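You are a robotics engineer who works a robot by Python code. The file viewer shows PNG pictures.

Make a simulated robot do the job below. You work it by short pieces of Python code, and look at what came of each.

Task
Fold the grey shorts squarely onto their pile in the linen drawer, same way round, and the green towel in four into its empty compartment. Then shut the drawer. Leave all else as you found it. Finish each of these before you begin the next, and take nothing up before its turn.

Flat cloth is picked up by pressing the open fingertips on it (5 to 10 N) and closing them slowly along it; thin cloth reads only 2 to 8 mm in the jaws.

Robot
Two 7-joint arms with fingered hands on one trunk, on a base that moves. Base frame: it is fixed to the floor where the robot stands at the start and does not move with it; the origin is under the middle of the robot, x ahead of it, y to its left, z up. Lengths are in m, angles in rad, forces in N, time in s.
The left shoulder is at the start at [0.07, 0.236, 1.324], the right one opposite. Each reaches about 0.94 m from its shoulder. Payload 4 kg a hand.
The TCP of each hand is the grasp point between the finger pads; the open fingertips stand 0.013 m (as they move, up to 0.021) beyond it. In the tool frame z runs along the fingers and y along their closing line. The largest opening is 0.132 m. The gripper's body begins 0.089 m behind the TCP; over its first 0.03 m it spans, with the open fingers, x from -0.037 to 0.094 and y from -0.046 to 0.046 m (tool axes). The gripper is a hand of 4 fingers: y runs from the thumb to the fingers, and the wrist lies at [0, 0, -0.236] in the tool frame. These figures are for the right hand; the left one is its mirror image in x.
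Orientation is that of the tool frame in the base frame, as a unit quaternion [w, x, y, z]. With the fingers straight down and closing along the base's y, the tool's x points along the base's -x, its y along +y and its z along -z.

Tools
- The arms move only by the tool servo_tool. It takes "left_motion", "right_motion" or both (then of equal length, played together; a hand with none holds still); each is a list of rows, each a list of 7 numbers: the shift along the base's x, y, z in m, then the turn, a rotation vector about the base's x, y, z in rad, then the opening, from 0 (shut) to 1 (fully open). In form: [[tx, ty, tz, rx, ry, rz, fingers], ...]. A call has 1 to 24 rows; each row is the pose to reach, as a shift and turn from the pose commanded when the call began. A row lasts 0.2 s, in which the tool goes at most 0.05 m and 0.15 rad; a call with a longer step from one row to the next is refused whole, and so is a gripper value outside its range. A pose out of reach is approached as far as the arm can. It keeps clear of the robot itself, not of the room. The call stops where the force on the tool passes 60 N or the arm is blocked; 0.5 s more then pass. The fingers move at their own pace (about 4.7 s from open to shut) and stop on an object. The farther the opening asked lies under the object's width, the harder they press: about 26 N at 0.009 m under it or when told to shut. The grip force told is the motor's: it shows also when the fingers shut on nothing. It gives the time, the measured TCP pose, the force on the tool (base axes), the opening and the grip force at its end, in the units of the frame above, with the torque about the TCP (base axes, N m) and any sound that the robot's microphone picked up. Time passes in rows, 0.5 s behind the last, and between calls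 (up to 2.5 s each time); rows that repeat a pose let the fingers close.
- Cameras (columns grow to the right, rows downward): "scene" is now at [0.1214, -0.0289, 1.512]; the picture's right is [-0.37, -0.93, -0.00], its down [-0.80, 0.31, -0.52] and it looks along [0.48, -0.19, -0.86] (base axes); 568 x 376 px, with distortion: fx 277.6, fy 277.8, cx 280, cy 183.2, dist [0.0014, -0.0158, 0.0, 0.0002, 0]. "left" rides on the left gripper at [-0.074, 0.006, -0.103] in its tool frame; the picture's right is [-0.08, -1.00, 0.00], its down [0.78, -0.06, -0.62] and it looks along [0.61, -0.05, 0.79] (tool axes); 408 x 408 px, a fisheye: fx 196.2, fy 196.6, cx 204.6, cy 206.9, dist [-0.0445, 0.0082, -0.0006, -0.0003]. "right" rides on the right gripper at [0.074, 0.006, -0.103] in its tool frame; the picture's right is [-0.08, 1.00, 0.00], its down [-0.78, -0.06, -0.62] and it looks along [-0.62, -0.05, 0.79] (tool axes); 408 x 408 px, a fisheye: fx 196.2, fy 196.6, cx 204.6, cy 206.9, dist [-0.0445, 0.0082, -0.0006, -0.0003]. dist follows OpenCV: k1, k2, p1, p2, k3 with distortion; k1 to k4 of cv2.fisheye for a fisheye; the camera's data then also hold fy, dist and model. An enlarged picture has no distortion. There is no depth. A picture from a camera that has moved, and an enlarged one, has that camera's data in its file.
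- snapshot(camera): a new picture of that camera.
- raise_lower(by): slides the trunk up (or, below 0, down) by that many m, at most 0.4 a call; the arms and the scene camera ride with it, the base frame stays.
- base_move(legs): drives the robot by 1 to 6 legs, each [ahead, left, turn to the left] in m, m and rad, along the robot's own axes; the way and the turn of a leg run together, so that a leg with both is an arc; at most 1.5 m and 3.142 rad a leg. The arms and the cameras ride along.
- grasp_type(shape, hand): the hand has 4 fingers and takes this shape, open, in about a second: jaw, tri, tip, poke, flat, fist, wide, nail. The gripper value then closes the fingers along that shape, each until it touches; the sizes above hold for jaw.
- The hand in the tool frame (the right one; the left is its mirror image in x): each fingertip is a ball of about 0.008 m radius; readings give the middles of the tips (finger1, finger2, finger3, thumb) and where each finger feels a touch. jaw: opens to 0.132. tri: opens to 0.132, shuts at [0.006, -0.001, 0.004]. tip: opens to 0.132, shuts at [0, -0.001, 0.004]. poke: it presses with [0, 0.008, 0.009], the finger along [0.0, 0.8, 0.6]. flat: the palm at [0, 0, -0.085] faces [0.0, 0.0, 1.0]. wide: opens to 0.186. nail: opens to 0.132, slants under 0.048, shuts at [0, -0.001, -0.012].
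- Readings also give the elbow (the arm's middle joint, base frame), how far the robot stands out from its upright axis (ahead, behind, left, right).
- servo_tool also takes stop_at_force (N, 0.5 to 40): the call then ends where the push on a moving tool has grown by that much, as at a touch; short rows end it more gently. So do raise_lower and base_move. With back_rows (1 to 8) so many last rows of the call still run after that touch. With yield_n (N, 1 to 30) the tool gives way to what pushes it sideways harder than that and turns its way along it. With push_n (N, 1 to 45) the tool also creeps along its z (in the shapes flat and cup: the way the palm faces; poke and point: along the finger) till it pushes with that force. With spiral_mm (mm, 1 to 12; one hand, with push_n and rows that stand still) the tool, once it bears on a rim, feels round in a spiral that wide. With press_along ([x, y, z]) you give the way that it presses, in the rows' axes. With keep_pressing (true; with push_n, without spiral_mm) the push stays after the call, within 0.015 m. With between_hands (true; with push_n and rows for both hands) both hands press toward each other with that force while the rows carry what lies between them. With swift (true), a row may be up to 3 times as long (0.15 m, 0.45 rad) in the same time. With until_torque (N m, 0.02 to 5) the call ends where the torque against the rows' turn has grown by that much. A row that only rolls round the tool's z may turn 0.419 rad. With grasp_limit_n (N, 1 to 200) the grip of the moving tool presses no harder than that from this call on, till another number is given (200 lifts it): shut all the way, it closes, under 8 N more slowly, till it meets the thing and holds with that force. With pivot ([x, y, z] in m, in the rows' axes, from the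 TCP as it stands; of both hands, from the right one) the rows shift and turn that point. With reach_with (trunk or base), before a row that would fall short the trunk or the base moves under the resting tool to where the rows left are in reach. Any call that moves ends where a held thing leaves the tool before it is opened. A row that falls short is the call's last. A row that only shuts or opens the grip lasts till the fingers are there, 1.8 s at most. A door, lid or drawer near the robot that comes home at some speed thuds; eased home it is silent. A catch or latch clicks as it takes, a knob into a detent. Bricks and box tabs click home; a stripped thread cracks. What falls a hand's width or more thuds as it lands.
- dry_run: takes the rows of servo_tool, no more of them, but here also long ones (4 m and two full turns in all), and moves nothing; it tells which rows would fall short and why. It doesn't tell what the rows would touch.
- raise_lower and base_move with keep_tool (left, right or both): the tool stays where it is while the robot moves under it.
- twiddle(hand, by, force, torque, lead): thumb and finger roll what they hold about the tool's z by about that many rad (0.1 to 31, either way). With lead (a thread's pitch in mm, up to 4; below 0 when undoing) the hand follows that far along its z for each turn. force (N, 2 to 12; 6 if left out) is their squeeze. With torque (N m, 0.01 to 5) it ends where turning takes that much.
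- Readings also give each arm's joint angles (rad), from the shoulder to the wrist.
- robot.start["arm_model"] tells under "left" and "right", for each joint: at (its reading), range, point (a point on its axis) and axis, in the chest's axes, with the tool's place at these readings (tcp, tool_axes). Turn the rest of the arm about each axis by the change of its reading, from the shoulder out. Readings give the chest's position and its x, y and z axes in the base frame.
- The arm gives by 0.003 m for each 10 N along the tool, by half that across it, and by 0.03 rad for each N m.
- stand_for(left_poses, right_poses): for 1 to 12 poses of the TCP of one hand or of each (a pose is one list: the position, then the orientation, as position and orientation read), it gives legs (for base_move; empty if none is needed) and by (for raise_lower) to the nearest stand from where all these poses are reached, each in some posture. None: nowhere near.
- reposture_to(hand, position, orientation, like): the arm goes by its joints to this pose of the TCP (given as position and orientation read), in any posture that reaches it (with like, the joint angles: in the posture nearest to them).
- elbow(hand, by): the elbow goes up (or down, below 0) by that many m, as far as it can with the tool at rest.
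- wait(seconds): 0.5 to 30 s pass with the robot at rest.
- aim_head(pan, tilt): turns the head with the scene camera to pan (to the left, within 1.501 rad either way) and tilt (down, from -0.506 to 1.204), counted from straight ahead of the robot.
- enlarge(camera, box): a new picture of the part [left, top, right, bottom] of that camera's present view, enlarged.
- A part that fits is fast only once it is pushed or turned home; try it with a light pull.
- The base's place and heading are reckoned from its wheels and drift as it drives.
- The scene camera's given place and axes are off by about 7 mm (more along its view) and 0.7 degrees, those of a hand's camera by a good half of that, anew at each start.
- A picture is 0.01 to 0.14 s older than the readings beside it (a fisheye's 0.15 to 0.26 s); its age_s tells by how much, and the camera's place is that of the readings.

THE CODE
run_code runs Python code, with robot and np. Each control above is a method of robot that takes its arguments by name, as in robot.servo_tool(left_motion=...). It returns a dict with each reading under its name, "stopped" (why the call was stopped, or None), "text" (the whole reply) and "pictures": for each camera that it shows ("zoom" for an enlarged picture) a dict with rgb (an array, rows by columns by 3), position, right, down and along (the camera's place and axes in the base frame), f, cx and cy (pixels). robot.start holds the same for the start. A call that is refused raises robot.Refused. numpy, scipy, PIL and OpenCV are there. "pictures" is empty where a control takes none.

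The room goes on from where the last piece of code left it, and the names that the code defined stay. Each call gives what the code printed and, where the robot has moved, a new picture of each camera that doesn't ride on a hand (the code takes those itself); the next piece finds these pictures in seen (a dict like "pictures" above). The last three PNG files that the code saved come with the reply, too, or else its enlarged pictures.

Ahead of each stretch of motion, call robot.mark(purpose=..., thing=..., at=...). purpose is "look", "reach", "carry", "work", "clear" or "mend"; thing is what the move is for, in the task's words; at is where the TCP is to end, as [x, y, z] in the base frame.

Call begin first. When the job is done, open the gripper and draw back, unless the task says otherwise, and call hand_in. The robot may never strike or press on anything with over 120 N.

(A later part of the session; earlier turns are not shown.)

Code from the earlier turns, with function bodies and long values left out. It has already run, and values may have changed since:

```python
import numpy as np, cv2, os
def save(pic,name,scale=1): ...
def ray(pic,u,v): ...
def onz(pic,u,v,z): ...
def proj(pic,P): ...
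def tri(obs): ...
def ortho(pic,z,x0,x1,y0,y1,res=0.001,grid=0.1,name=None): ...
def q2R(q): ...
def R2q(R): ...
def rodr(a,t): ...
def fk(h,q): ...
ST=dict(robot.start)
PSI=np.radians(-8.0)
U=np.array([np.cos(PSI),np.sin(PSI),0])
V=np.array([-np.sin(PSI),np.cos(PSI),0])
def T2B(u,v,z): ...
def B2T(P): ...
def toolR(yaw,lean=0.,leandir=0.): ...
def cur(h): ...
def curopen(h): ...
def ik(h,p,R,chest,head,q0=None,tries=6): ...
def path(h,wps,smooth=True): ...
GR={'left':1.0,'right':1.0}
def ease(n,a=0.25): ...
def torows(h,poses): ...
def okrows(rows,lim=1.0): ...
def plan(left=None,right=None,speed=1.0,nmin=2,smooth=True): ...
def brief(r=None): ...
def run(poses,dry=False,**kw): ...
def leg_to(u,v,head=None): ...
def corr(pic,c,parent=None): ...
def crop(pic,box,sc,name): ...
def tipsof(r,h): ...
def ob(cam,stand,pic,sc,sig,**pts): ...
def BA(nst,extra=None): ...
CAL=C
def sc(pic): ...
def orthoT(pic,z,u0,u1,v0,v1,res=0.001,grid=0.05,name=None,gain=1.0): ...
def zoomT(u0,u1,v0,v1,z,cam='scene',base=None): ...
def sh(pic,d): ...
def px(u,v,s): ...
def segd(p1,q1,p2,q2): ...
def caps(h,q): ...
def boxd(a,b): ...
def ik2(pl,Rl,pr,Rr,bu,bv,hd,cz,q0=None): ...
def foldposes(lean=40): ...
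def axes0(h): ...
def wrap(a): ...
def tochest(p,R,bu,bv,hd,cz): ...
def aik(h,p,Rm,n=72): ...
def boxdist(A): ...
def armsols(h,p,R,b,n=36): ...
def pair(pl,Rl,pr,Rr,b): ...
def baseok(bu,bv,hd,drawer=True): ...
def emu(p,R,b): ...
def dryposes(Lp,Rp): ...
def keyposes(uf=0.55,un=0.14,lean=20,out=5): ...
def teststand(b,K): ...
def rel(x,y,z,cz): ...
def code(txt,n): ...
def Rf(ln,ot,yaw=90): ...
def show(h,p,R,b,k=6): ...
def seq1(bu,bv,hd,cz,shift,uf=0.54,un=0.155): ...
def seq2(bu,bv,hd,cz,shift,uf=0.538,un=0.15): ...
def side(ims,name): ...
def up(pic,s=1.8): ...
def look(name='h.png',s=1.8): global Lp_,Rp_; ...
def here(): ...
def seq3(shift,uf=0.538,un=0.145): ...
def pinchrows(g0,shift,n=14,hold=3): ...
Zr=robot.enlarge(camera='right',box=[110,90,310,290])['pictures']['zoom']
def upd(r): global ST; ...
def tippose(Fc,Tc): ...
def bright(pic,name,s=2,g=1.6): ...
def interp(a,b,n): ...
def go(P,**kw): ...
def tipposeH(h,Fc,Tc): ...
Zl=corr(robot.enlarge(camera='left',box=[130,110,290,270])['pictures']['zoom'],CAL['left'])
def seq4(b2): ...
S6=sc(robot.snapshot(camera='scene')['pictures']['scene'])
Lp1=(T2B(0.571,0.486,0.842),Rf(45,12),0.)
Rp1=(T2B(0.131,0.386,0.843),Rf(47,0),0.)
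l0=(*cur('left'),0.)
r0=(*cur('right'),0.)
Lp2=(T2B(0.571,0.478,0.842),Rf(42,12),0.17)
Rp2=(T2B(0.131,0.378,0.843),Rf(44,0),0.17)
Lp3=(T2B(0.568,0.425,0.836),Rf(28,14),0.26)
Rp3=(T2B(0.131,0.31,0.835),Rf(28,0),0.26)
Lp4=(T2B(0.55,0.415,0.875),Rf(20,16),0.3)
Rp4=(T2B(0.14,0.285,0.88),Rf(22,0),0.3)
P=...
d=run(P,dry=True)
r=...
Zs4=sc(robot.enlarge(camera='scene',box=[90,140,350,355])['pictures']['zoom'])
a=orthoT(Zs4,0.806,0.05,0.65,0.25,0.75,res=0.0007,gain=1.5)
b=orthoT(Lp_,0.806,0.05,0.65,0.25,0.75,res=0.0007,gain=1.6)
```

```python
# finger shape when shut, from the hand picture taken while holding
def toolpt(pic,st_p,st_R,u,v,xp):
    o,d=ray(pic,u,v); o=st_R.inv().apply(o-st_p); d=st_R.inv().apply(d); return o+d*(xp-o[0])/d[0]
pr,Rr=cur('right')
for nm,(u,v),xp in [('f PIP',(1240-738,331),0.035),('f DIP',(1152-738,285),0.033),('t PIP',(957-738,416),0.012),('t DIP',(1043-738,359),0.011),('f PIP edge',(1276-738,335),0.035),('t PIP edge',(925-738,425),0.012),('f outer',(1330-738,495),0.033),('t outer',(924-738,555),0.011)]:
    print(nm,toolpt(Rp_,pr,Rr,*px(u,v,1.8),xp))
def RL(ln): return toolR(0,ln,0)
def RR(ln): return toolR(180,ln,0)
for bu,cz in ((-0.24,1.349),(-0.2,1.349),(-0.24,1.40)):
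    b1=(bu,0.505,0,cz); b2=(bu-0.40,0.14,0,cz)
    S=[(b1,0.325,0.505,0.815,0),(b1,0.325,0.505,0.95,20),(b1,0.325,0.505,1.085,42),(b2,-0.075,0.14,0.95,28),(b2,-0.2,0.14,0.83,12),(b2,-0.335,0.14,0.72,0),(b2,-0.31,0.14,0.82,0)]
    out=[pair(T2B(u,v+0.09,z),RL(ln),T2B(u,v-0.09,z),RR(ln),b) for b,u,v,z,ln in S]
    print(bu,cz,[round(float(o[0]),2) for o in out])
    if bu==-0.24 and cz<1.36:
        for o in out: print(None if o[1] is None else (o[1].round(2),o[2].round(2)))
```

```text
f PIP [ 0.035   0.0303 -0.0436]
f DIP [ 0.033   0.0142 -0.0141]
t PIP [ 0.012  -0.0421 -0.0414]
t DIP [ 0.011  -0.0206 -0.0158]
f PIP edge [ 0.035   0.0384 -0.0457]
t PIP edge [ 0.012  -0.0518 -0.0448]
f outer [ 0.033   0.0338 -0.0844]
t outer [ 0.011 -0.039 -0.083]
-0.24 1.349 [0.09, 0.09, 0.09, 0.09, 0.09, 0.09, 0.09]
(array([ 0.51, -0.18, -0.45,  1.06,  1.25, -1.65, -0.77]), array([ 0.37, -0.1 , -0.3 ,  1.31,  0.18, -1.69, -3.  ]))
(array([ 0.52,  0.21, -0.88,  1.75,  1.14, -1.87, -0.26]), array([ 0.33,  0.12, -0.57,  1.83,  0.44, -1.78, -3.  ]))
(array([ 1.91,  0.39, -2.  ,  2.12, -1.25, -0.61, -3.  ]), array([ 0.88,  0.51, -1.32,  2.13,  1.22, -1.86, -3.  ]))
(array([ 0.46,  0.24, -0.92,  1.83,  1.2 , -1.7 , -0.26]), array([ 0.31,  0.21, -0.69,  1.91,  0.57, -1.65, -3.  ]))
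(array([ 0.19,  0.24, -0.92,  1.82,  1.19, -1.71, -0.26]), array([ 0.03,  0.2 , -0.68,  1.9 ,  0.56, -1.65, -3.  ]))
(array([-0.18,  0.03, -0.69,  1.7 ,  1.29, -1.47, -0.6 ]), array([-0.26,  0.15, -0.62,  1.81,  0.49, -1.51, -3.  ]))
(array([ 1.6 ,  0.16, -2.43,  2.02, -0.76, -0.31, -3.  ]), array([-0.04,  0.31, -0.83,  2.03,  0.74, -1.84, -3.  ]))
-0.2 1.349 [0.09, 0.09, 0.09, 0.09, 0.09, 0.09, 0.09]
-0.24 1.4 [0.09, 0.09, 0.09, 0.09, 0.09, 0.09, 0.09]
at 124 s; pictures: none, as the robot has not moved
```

```python
def seq5(bu,hd,cz,yl=0,yr=180,sp=0.185,back=0.40,lift=42):
    b1=(bu,0.505,hd,cz); b2=(bu-back,0.14,hd,cz)
    S=[(b1,0.325,0.505,0.86,0),(b1,0.325,0.505,0.815,0),(b1,0.325,0.505,0.95,lift/2),(b1,0.325,0.505,1.085,lift),(b2,-0.075,0.14,0.95,28),(b2,-0.2,0.14,0.83,12),(b2,-0.345,0.14,0.72,0),(b2,-0.31,0.14,0.82,10)]
    Lp=[emu(T2B(0.42,0.58,0.88),toolR((90+yl)/2,10,30),b1)]+[emu(T2B(u,v+sp/2,z),toolR(yl,ln,0),b) for b,u,v,z,ln in S]
    Rp=[emu(T2B(0.25,0.33,0.88),toolR((90+yr)/2,12,70),b1)]+[emu(T2B(u,v-sp/2,z),toolR(yr,ln,0),b) for b,u,v,z,ln in S]
    print((bu,hd,cz,yl,yr,sp),dryposes(Lp,Rp))
seq5(-0.24,0,1.349); seq5(-0.24,0,1.349,yr=0); seq5(-0.24,0,1.349,yr=0,sp=0.21); seq5(-0.22,12,1.349); seq5(-0.2,-23,1.349)
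```

```text
(-0.24, 0, 1.349, 0, 180, 0.185) every row is in reach
(-0.24, 0, 1.349, 0, 0, 0.185) right hand would fall short: row 5, 9 (row 5: joint 5, 7 at its end (1 is at the shoulder); short by 0.046 m and 0.122 rad; another posture of the arm reaches the last pose; with reach_with the robot looks for a place from which the rows are in reach)
(-0.24, 0, 1.349, 0, 0, 0.21) right hand would fall short: row 5 (row 5: joint 5, 7 at its end (1 is at the shoulder); short by 0.041 m and 0.105 rad; another posture of the arm reaches the last pose; with reach_with the robot looks for a place from which the rows are in reach)
(-0.22, 12, 1.349, 0, 180, 0.185) left hand would fall short: row 2, 4, 5, 6, 7, 8, 9 (row 2: the arm would meet the robot's body; short by 0.014 m and 0.122 rad; another posture of the arm reaches the last pose; with reach_with the robot looks for a place from which the rows are in reach)
(-0.2, -23, 1.349, 0, 180, 0.185) left hand would fall short: row 5 (row 5: joint 4 at its end (1 is at the shoulder); short by 0.044 m and 0.122 rad; another posture of the arm reaches the last pose; with reach_with the robot looks for a place from which the rows are in reach)
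at 124 s; pictures: scene
```

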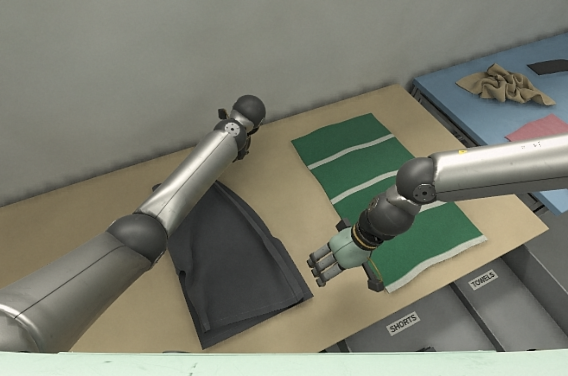

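```python
robot.mark(purpose='reach',thing='grey shorts, cross-fold line',at=list(T2B(0.325,0.597,0.82)))
r=upd(robot.base_move(legs=[leg_to(-0.24,0.505)])); brief(r); print(here())
look()
Zs4=zoomT(0.08,0.62,0.3,0.7,0.81); bright(Zs4,'z2.png',2.2,1.5)
a=orthoT(Zs4,0.806,0.05,0.65,0.25,0.75,res=0.0007,gain=1.5); b=orthoT(Lp_,0.806,0.05,0.65,0.25,0.75,res=0.0007,gain=1.6); side([a,b],'o.png')
```

```text
t 126.2 stopped: None base [0.3967, 0.324, -0.134] chest z 1.3487
  left T [0.4079 0.6773 0.8742] F [0.0, 0.2, 0.2] w 0.0384 gf 0.0 q [0.665, 0.075, -0.653, 1.133, 0.021, -1.761, 2.489] elb [0.06 0.75 1.09]
  right T [0.0827 0.3977 0.8803] F [0.5, 0.0, 0.1] w 0.0384 gf 0.0 q [1.487, 0.794, -2.143, 2.171, -0.759, -0.138, 0.812] elb [0.09 0.05 1.31]
(np.float64(-0.2382880938775767), np.float64(0.5077783712567829), np.float64(0.3223655452469684), 1.3487)
at 126 s; pictures: scene, h.png, z2.png, o.png
```

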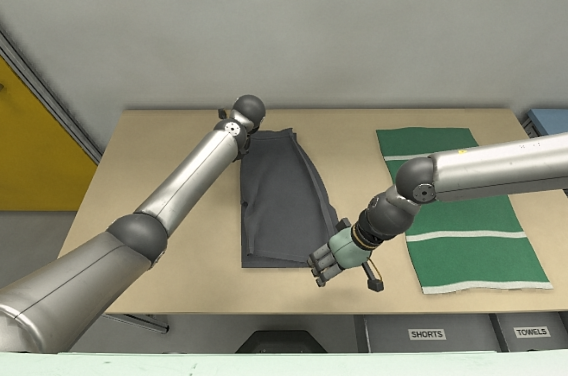

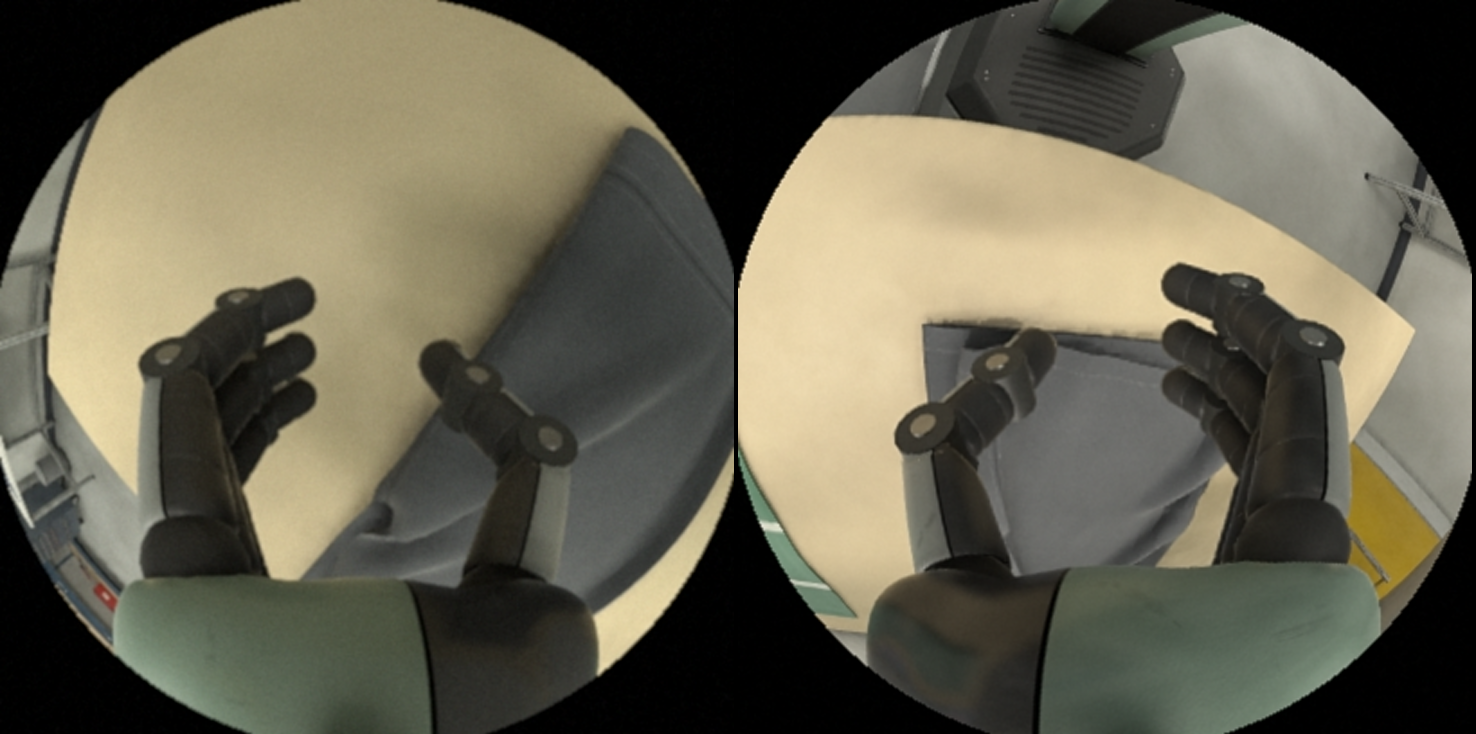

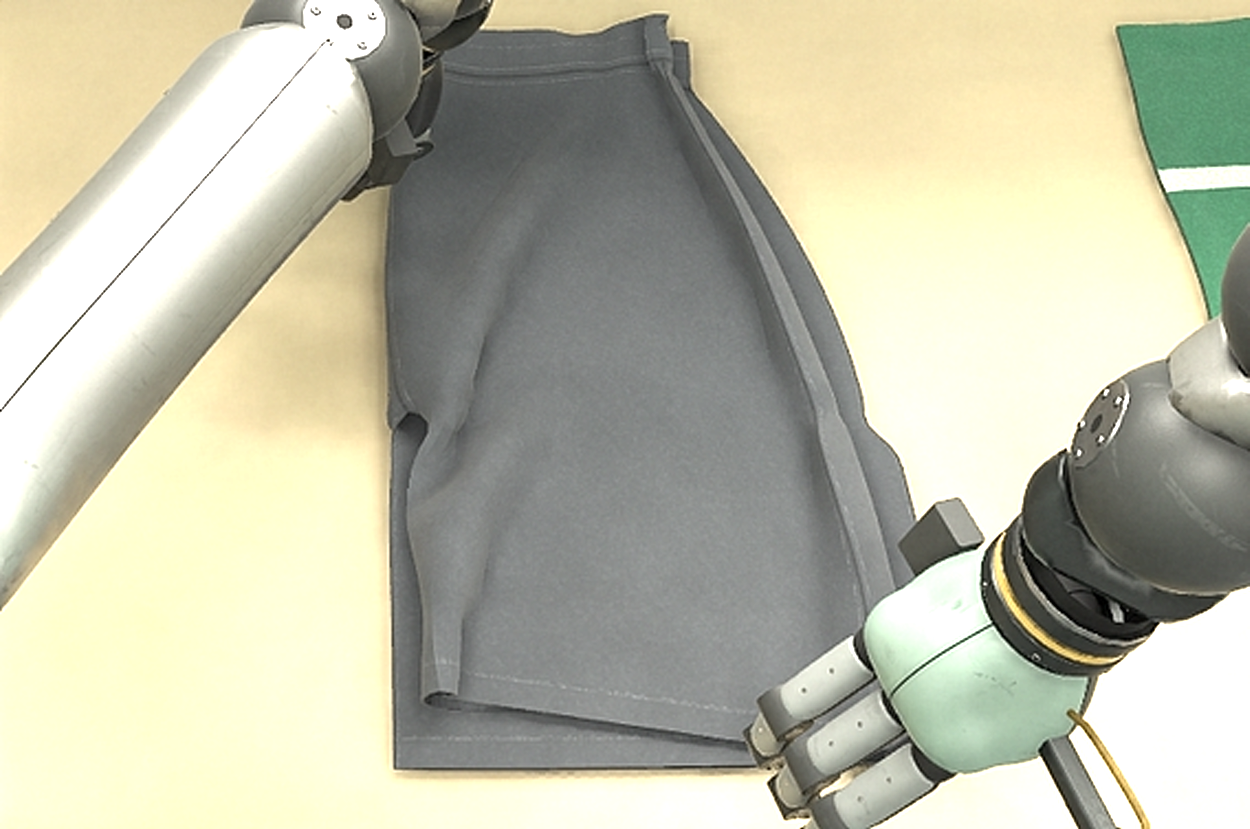

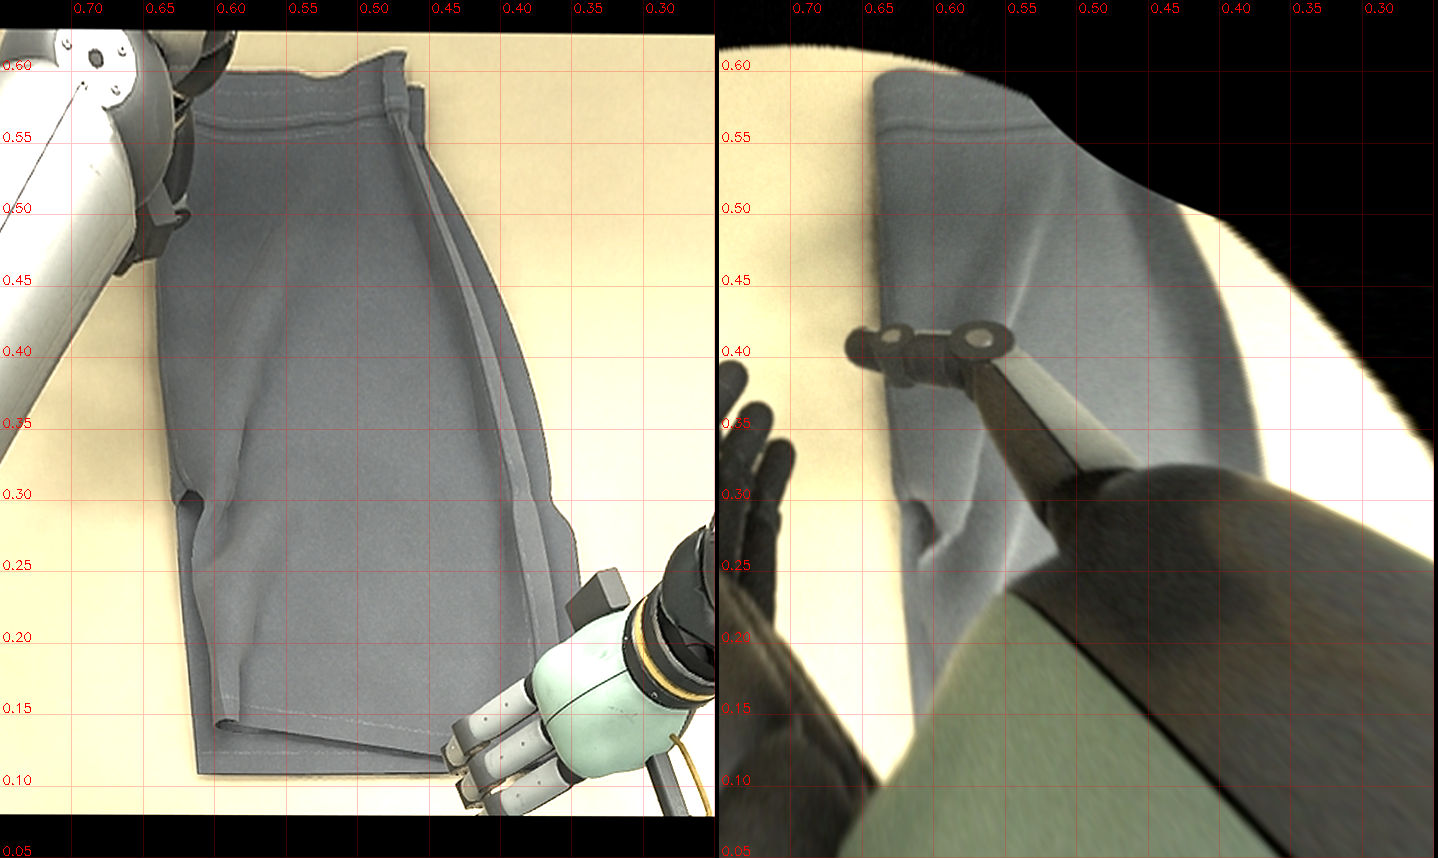

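```python
uc=0.326; hw=0.045; vl=0.598; vr=0.418
def crossL(z): return tippose(T2B(uc+hw,vl,z),T2B(uc-hw,vl,z))
def crossR(z): return tippose(T2B(uc-hw,vr,z),T2B(uc+hw,vr,z))
a,b=crossL(0.85),crossR(0.85); a2,b2_=crossL(0.817),crossR(0.82)
P=plan(left=[(T2B(0.36,0.63,0.875),toolR(35,8,30),0.45),a,a2],right=[(T2B(0.24,0.39,0.88),toolR(140,10,70),0.45),b,b2_],speed=0.9)
d=run(P,dry=True)
if 'every row' in d['text']:
    robot.mark(purpose='reach',thing='grey shorts, cross-fold line',at=list(a2[0]))
    r=go(P); brief(r)
look(); print([B2T(t) for t in tipsof(ST,'left')],[B2T(t) for t in tipsof(ST,'right')]); print(ST['left_ft_torque'],ST['right_ft_torque'])
```

```text
21 rows; dry: every row is in reach
left fingertips at the last pose, as now bent (base frame): [[0.992, 0.309, 0.818], [0.994, 0.332, 0.818], [0.998, 0.354, 0.817], [0.938, 0.339, 0.819]]
right fingertips at the last pose, as now bent (base frame): [[0.91, 0.138, 0.82], [0.913, 0.16, 0.82], [0.916, 0.183, 0.819], [0.969, 0.153, 0.821]]
t 131.8 stopped: None base [0.3965, 0.324, -0.134] chest z 1.3482
  left T [0.3247 0.599  0.8228] F [-0.1, 0.0, 0.3] w 0.0718 gf 0.0 q [0.361, -0.124, -0.173, 1.346, -0.384, -1.723, 0.581] elb [-0.02  0.7   1.04]
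  right T [0.323  0.4182 0.8249] F [-0.1, 0.2, 0.7] w 0.0722 gf 0.1 q [1.508, 0.169, -2.229, 1.258, -0.913, 0.133, -0.412] elb [0.17 0.24 1.31]
  > left joints allow a turn about the tool's z of: [4.538, -3.84]
  > right joints allow a turn about the tool's z of: [3.84, -2.793]
[array([0.3686, 0.5753, 0.8181]), array([0.3694, 0.5981, 0.8188]), array([0.3692, 0.6218, 0.8185]), array([0.2799, 0.5985, 0.8179])] [array([0.2793, 0.3949, 0.8199]), array([0.2795, 0.4183, 0.8201]), array([0.2797, 0.442 , 0.8196]), array([0.3688, 0.4177, 0.8207])]
[0.02, 0.0, 0.01] [-0.01, -0.01, 0.0]
at 132 s; pictures: scene, h.png
```

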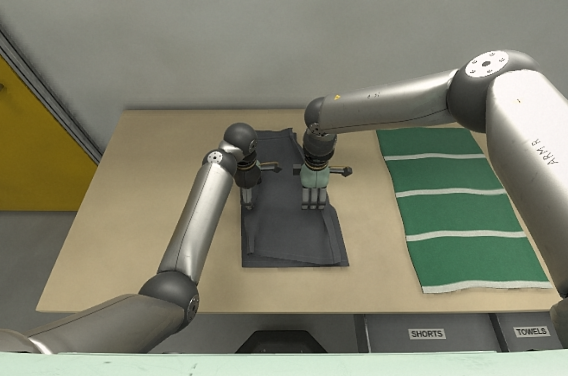

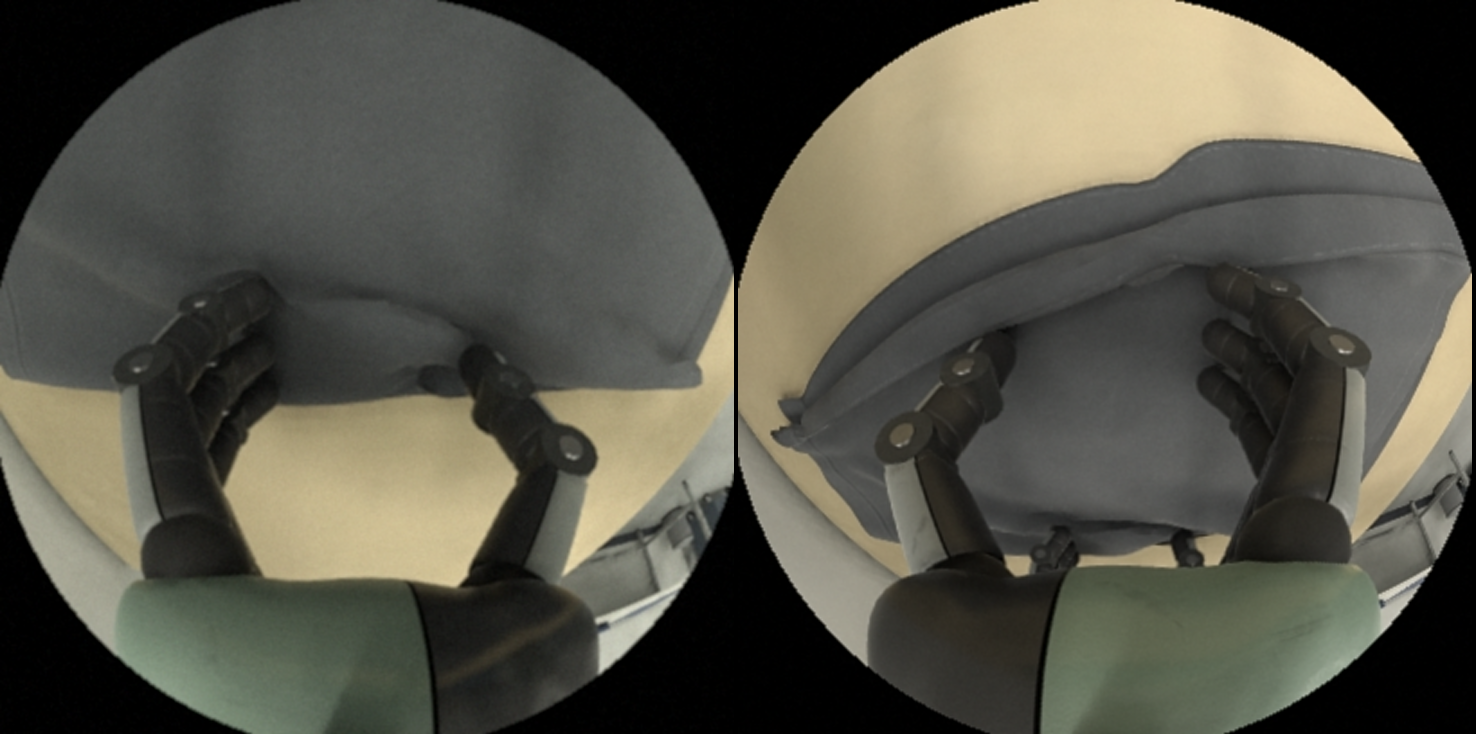

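```python
a3,b3=crossL(0.8135),crossR(0.816)
r=go({'left':[a3]*6,'right':[b3]*6},push_n=8); brief(r)
print([B2T(t) for t in tipsof(ST,'left')],[B2T(t) for t in tipsof(ST,'right')])
for h in ('left','right'): print(h,'load centre along u',-(np.array(ST[h+'_ft_torque'])@V)/ST[h+'_wrist_force'][2],'along v',(np.array(ST[h+'_ft_torque'])@U)/ST[h+'_wrist_force'][2])
look()
```

```text
t 133.2 stopped: None base [0.3965, 0.324, -0.134] chest z 1.3485
  left T [0.327  0.5975 0.8136] F [-1.7, 1.2, 7.7] w 0.0718 gf 0.0 q [0.375, -0.117, -0.185, 1.302, -0.377, -1.689, 0.585] elb [-0.02  0.7   1.04]
  right T [0.3261 0.4174 0.8163] F [-0.3, -0.3, 6.4] w 0.0711 gf 0.0 q [1.484, 0.15, -2.238, 1.204, -0.906, 0.154, -0.433] elb [0.17 0.25 1.3 ]
  > left joints allow a turn about the tool's z of: [4.538, -3.665]
  > right joints allow a turn about the tool's z of: [4.014, -2.793]
[array([0.3709, 0.5739, 0.809 ]), array([0.3718, 0.5966, 0.8097]), array([0.3715, 0.6203, 0.8094]), array([0.2809, 0.5977, 0.8103])] [array([0.2823, 0.3942, 0.8116]), array([0.2815, 0.4173, 0.8123]), array([0.2817, 0.4403, 0.8118]), array([0.3709, 0.4172, 0.8123])]
left load centre along u -0.008439351709467122 along v 0.004059783985981674
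right load centre along u -0.034935384809649875 along v -0.009643414887978463
at 133 s; pictures: scene, h.png
```

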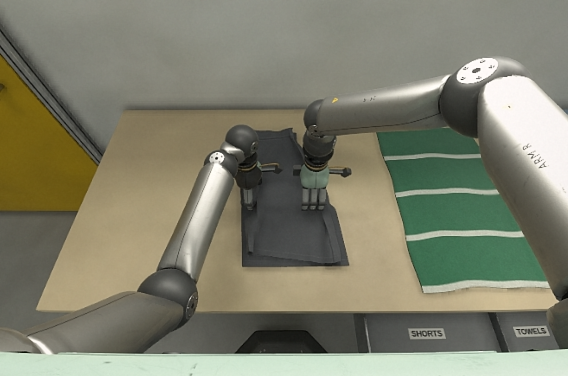

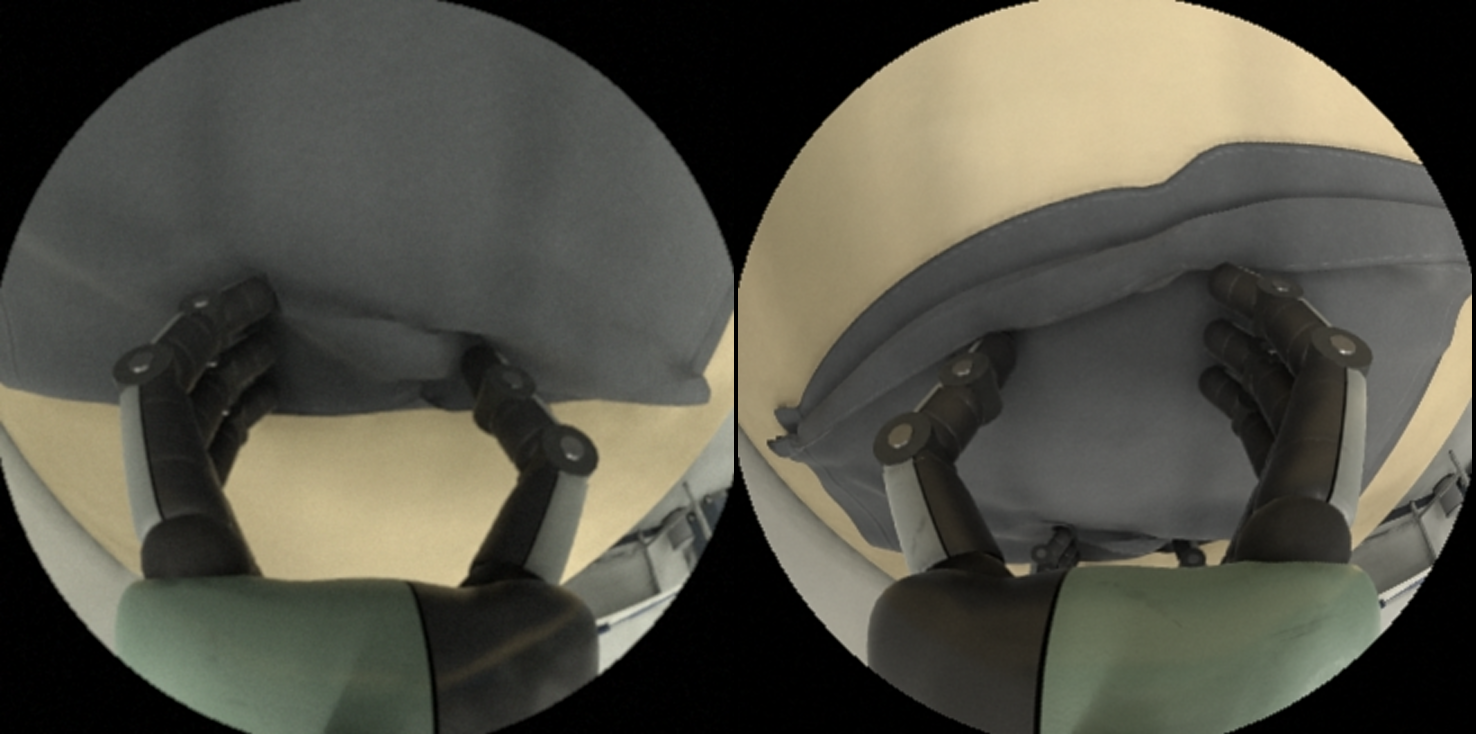

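```python
g0=GR['left']; n=15
tl=0.025*V
Lr=[[0,0,0,0,0,0,g0]]*2+[[0,0,0,0,0,0,g0*(1-i/n)] for i in range(1,n+1)]; Lr+=[Lr[-1]]*4
Rr_=[[0,0,0,*map(float,tl*k),g0] for k in (0.6,1)]+[[0,0,0,*map(float,tl*(1+0.4*i/n)),g0*(1-i/n)] for i in range(1,n+1)]; Rr_+=[Rr_[-1]]*4
robot.mark(purpose='work',thing='grey shorts, cross fold',at=list(a3[0]))
r=upd(robot.servo_tool(left_motion=Lr,right_motion=Rr_,push_n=8,grasp_limit_n=15)); GR.update(left=0.,right=0.); brief(r)
print(ST['left_fingertips'],ST['right_fingertips'])
def handzoom(name='z1.png',box=[110,90,310,290],g=1.7):
    global Zl,Zr
    Zl=corr(robot.enlarge(camera='left',box=box)['pictures']['zoom'],CAL['left']); Zr=corr(robot.enlarge(camera='right',box=box)['pictures']['zoom'],CAL['right'])
    side([np.clip(up(z,1.8).astype(float)*g,0,255).astype(np.uint8) for z in (Zl,Zr)],name)
handzoom()
Zs4=zoomT(0.08,0.62,0.3,0.7,0.81); bright(Zs4,'z2.png',2.2,1.5)
```

```text
t 139.3 stopped: None base [0.3965, 0.324, -0.134] chest z 1.3484
  left T [0.3279 0.5967 0.8138] F [0.7, -1.3, 6.6] w 0.0148 gf 15.2 q [0.374, -0.119, -0.183, 1.302, -0.375, -1.684, 0.583] elb [-0.02  0.7   1.04]
  right T [0.326  0.4179 0.8154] F [-0.7, 0.7, 7.8] w 0.0114 gf 15.2 q [1.477, 0.138, -2.238, 1.164, -0.916, 0.199, -0.456] elb [0.17 0.25 1.3 ]
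  > left joints allow a turn about the tool's z of: [4.538, -3.665]
  > right joints allow a turn about the tool's z of: [4.014, -2.793]
[[-0.0233, 0.0133, 0.0039], [0.0002, 0.0151, 0.0057], [0.0227, 0.0131, 0.0037], [0.0008, -0.0107, 0.0011]] [[0.023, 0.0104, 0.0037], [0.0, 0.0151, 0.0049], [-0.0232, 0.011, 0.0039], [0.0001, -0.0101, 0.0007]]
at 139 s; pictures: scene, z1.png, z2.png
```

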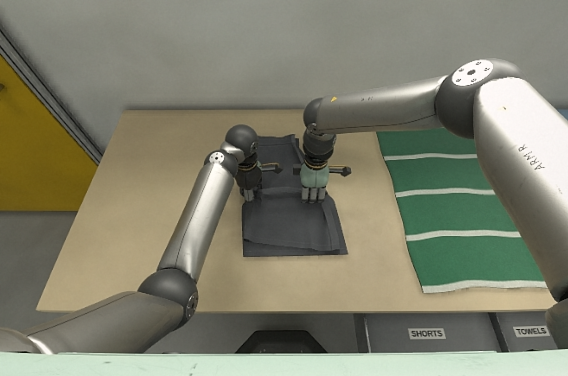

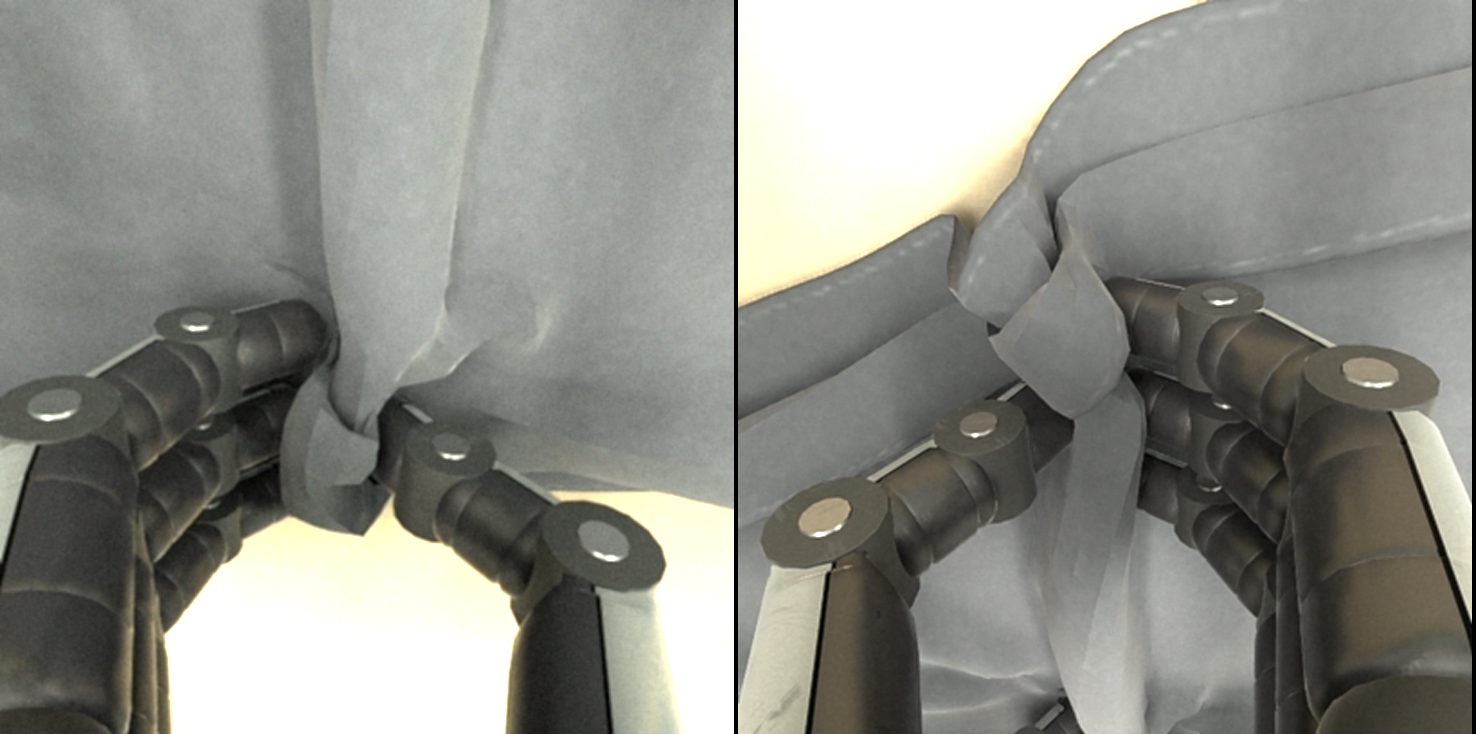

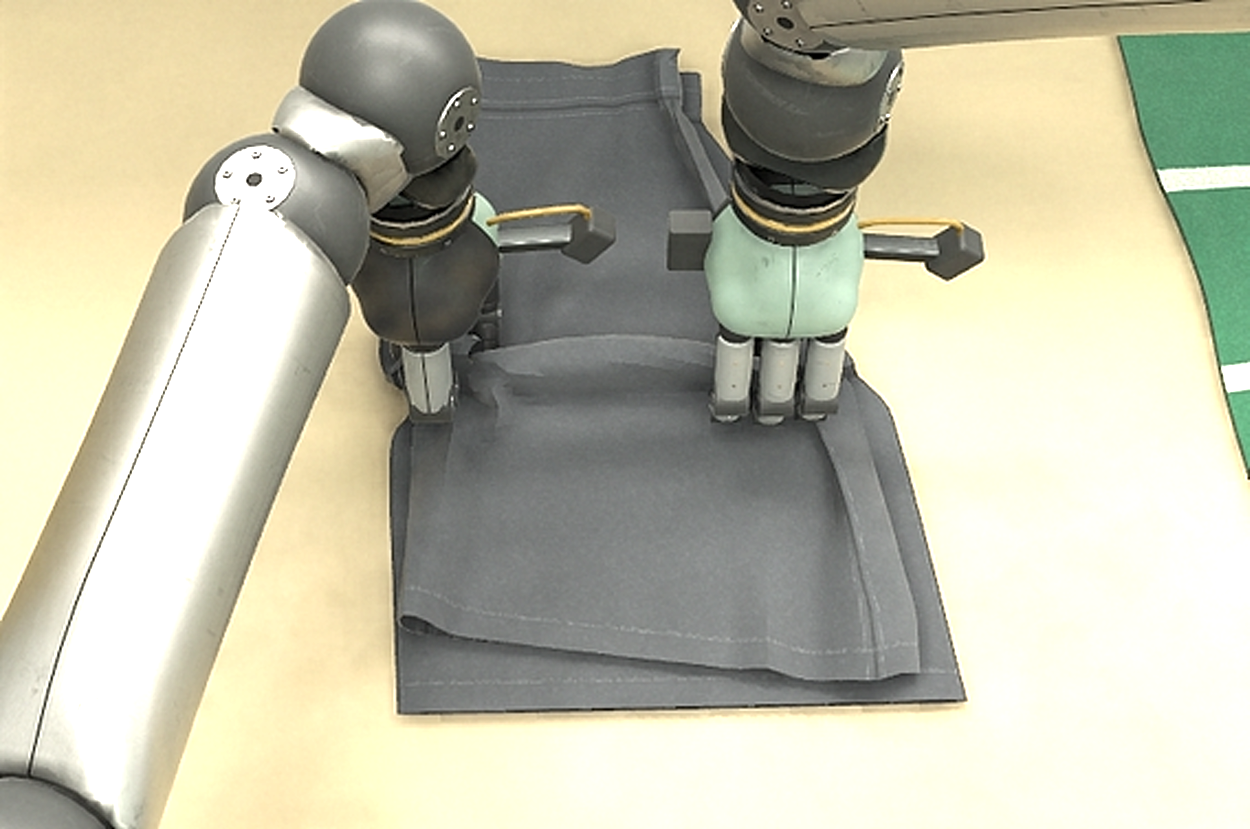

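```python
def both(u,vc,z,ln,sp=0.182): return (T2B(u,vc+sp/2,z),toolR(0,ln,0),0.),(T2B(u,vc-sp/2,z),toolR(180,ln,0),0.)
vc=0.5075
W1=both(0.327,vc,0.87,2); W2=both(0.327,vc,0.96,16); W3=both(0.327,vc,1.085,38)
b1=here(); b2=(b1[0]-0.40,0.14,0,b1[3])
seq=[W1,W2,W3]; Lp=[w[0][:2] for w in seq]; Rp=[w[1][:2] for w in seq]
for u,z,ln in ((-0.07,0.95,22),(-0.2,0.83,8),(-0.345,0.72,0),(-0.31,0.82,8)):
    w=both(u,0.14,z,ln); Lp.append(emu(*w[0][:2],b2)); Rp.append(emu(*w[1][:2],b2))
print(dryposes(Lp,Rp))
robot.mark(purpose='carry',thing='grey shorts',at=list(W3[0][0]))
P=plan(left=[W1[0],W2[0]],right=[W1[1],W2[1]],speed=0.35)
r=go(P); brief(r); handzoom(); look()
Zs4=zoomT(0.08,0.72,0.3,0.7,0.85); bright(Zs4,'z2.png',2.2,1.5)
```

```text
every row is in reach
t 142.0 stopped: None base [0.3965, 0.324, -0.134] chest z 1.3477
  left T [0.3257 0.5985 0.9549] F [-0.3, -1.8, -1.0] w 0.0118 gf 14.8 q [0.29, -0.12, -0.222, 1.808, -0.391, -1.869, 0.602] elb [-0.05  0.7   1.03]
  right T [0.327  0.4159 0.9563] F [0.5, 2.0, -1.0] w 0.0099 gf 14.5 q [1.777, 0.34, -2.14, 1.754, -1.0, -0.168, -0.19] elb [0.16 0.18 1.4 ]
  > left joints allow a turn about the tool's z of: [0.175, -3.316]
  > right joints allow a turn about the tool's z of: [3.316, -2.967]
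at 142 s; pictures: scene, z1.png, h.png, z2.png
```

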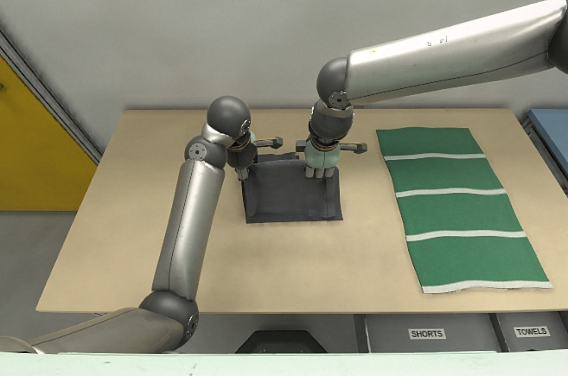

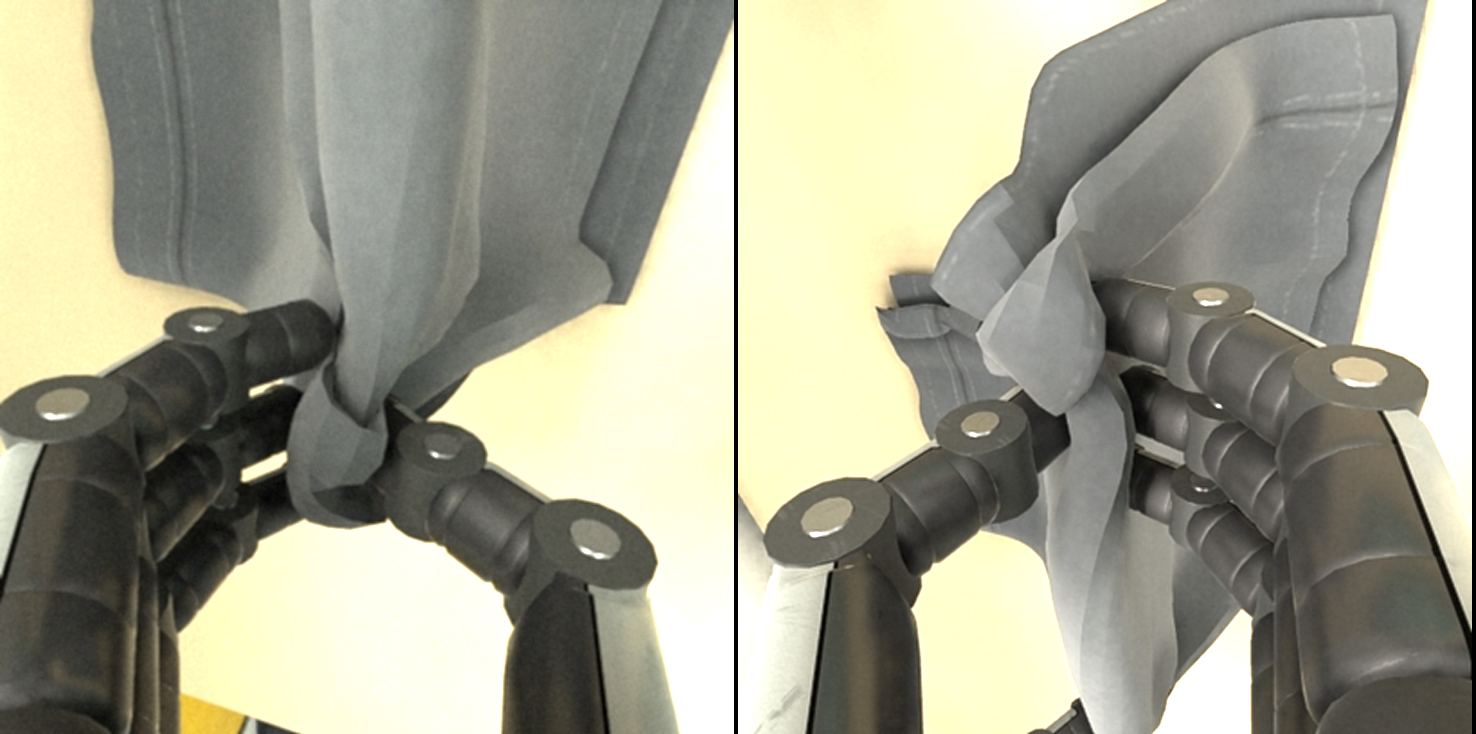

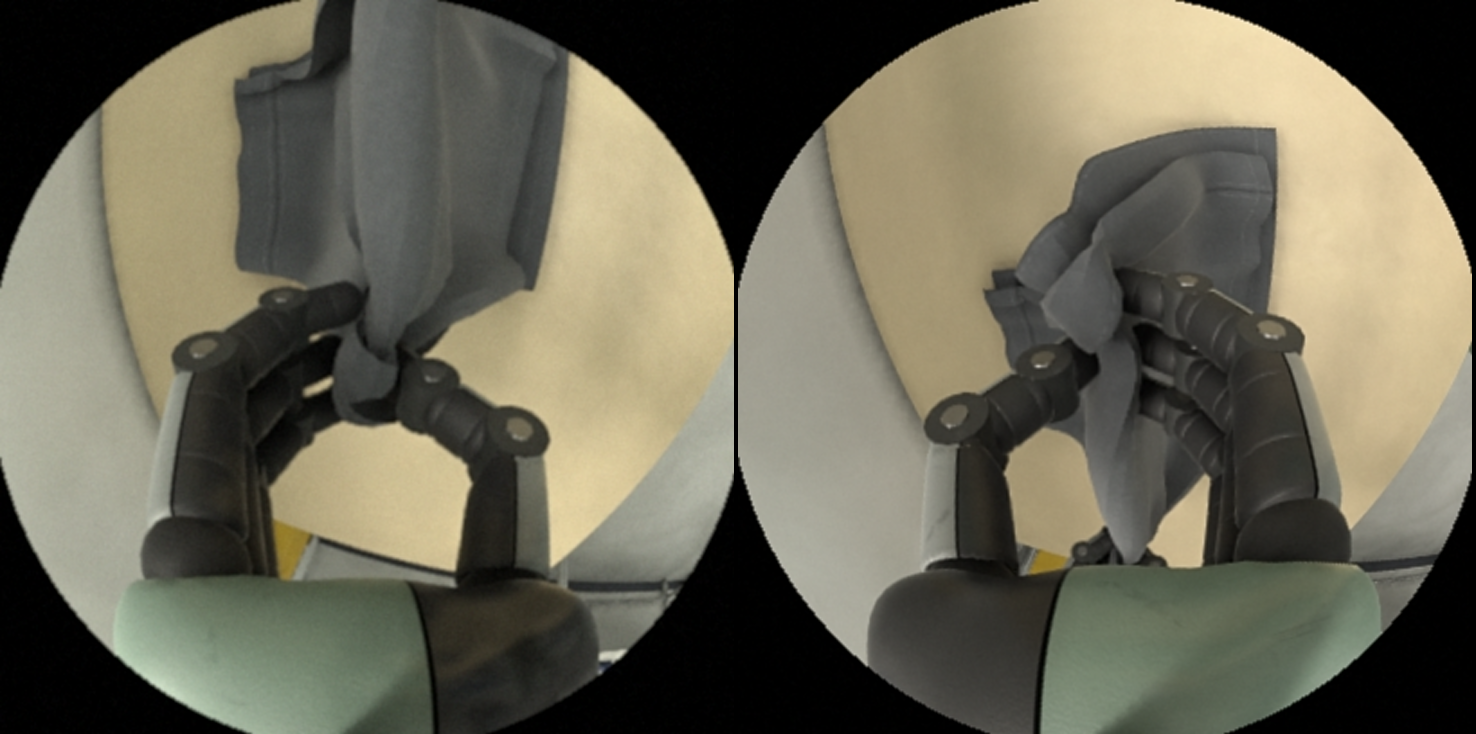

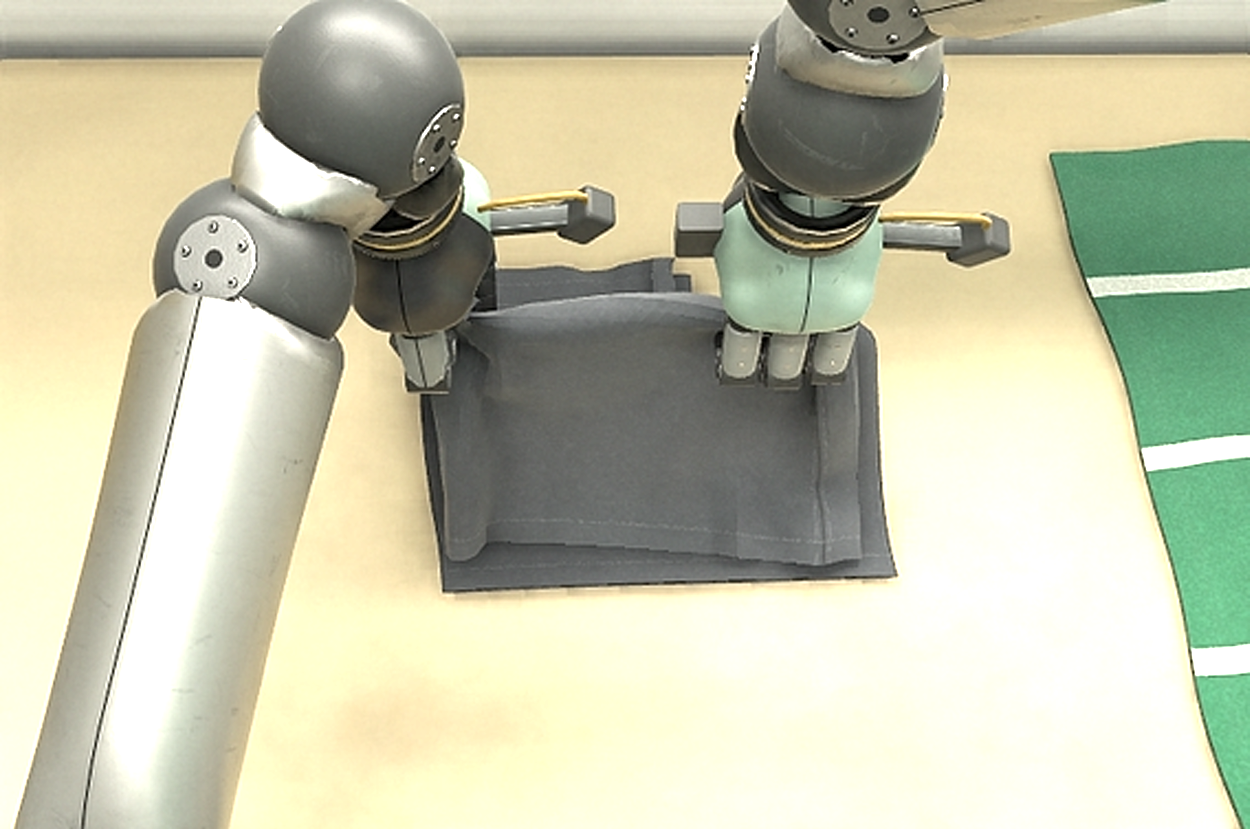

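```python
W3=both(0.327,vc,1.085,38,0.179)
robot.mark(purpose='carry',thing='grey shorts',at=list(T2B(-0.07,0.226,1.085)))
P=plan(left=[W3[0]],right=[W3[1]],speed=0.5)
r=go(P); brief(r)
def legs_to(pts):
    x,y,th=ST['robot x, y, heading']; save_=ST['robot x, y, heading']; out=[]
    for u,v,hd in pts:
        h=PSI+np.radians(hd); out.append(leg_to(u,v,h)); ST['robot x, y, heading']=[*T2B(u,v,0)[:2],h]
    ST['robot x, y, heading']=save_; return out
Zs4=zoomT(0.2,0.72,0.3,0.7,0.95); bright(Zs4,'z2.png',2.0,1.5)
if not r['stopped']:
    r=upd(robot.base_move(legs=legs_to([(-0.44,0.485,0),(-0.645,0.137,0)]))); brief(r); print(here())
look(); S7=sc(robot.snapshot(camera='scene')['pictures']['scene']); save(S7,'s.png',2.2)
```

```text
t 144.2 stopped: None base [0.3965, 0.324, -0.134] chest z 1.3484
  left T [0.3278 0.5977 1.0859] F [-0.2, -1.1, -0.8] w 0.0114 gf 14.8 q [0.316, -0.005, -0.346, 2.154, -0.452, -1.85, 0.757] elb [-0.04  0.73  1.03]
  right T [0.327  0.4187 1.0851] F [0.6, 0.6, -0.9] w 0.0099 gf 15.1 q [2.005, 0.384, -2.08, 2.122, -1.152, -0.489, 0.122] elb [0.14 0.17 1.47]
  > left joints allow a turn about the tool's z of: [1.047, -2.618]
  > right joints allow a turn about the tool's z of: [2.967, -3.316]
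t 150.1 stopped: None base [-0.0595, 0.0128, -0.139] chest z 1.3484
  left T [-0.0799  0.2185  1.0854] F [-0.3, -0.4, -1.4] w 0.0114 gf 15.2 q [0.314, -0.005, -0.346, 2.155, -0.452, -1.852, 0.757] elb [-0.44  0.36  1.03]
  right T [-0.0811  0.039   1.085 ] F [0.7, 0.6, -0.7] w 0.0099 gf 15.4 q [2.005, 0.386, -2.08, 2.122, -1.152, -0.489, 0.122] elb [-0.27 -0.21  1.47]
(np.float64(-0.6467377178187088), np.float64(0.13611617960642433), np.float64(0.035886647681556555), 1.3484)
at 152 s; pictures: scene, z2.png, h.png, s.png
```

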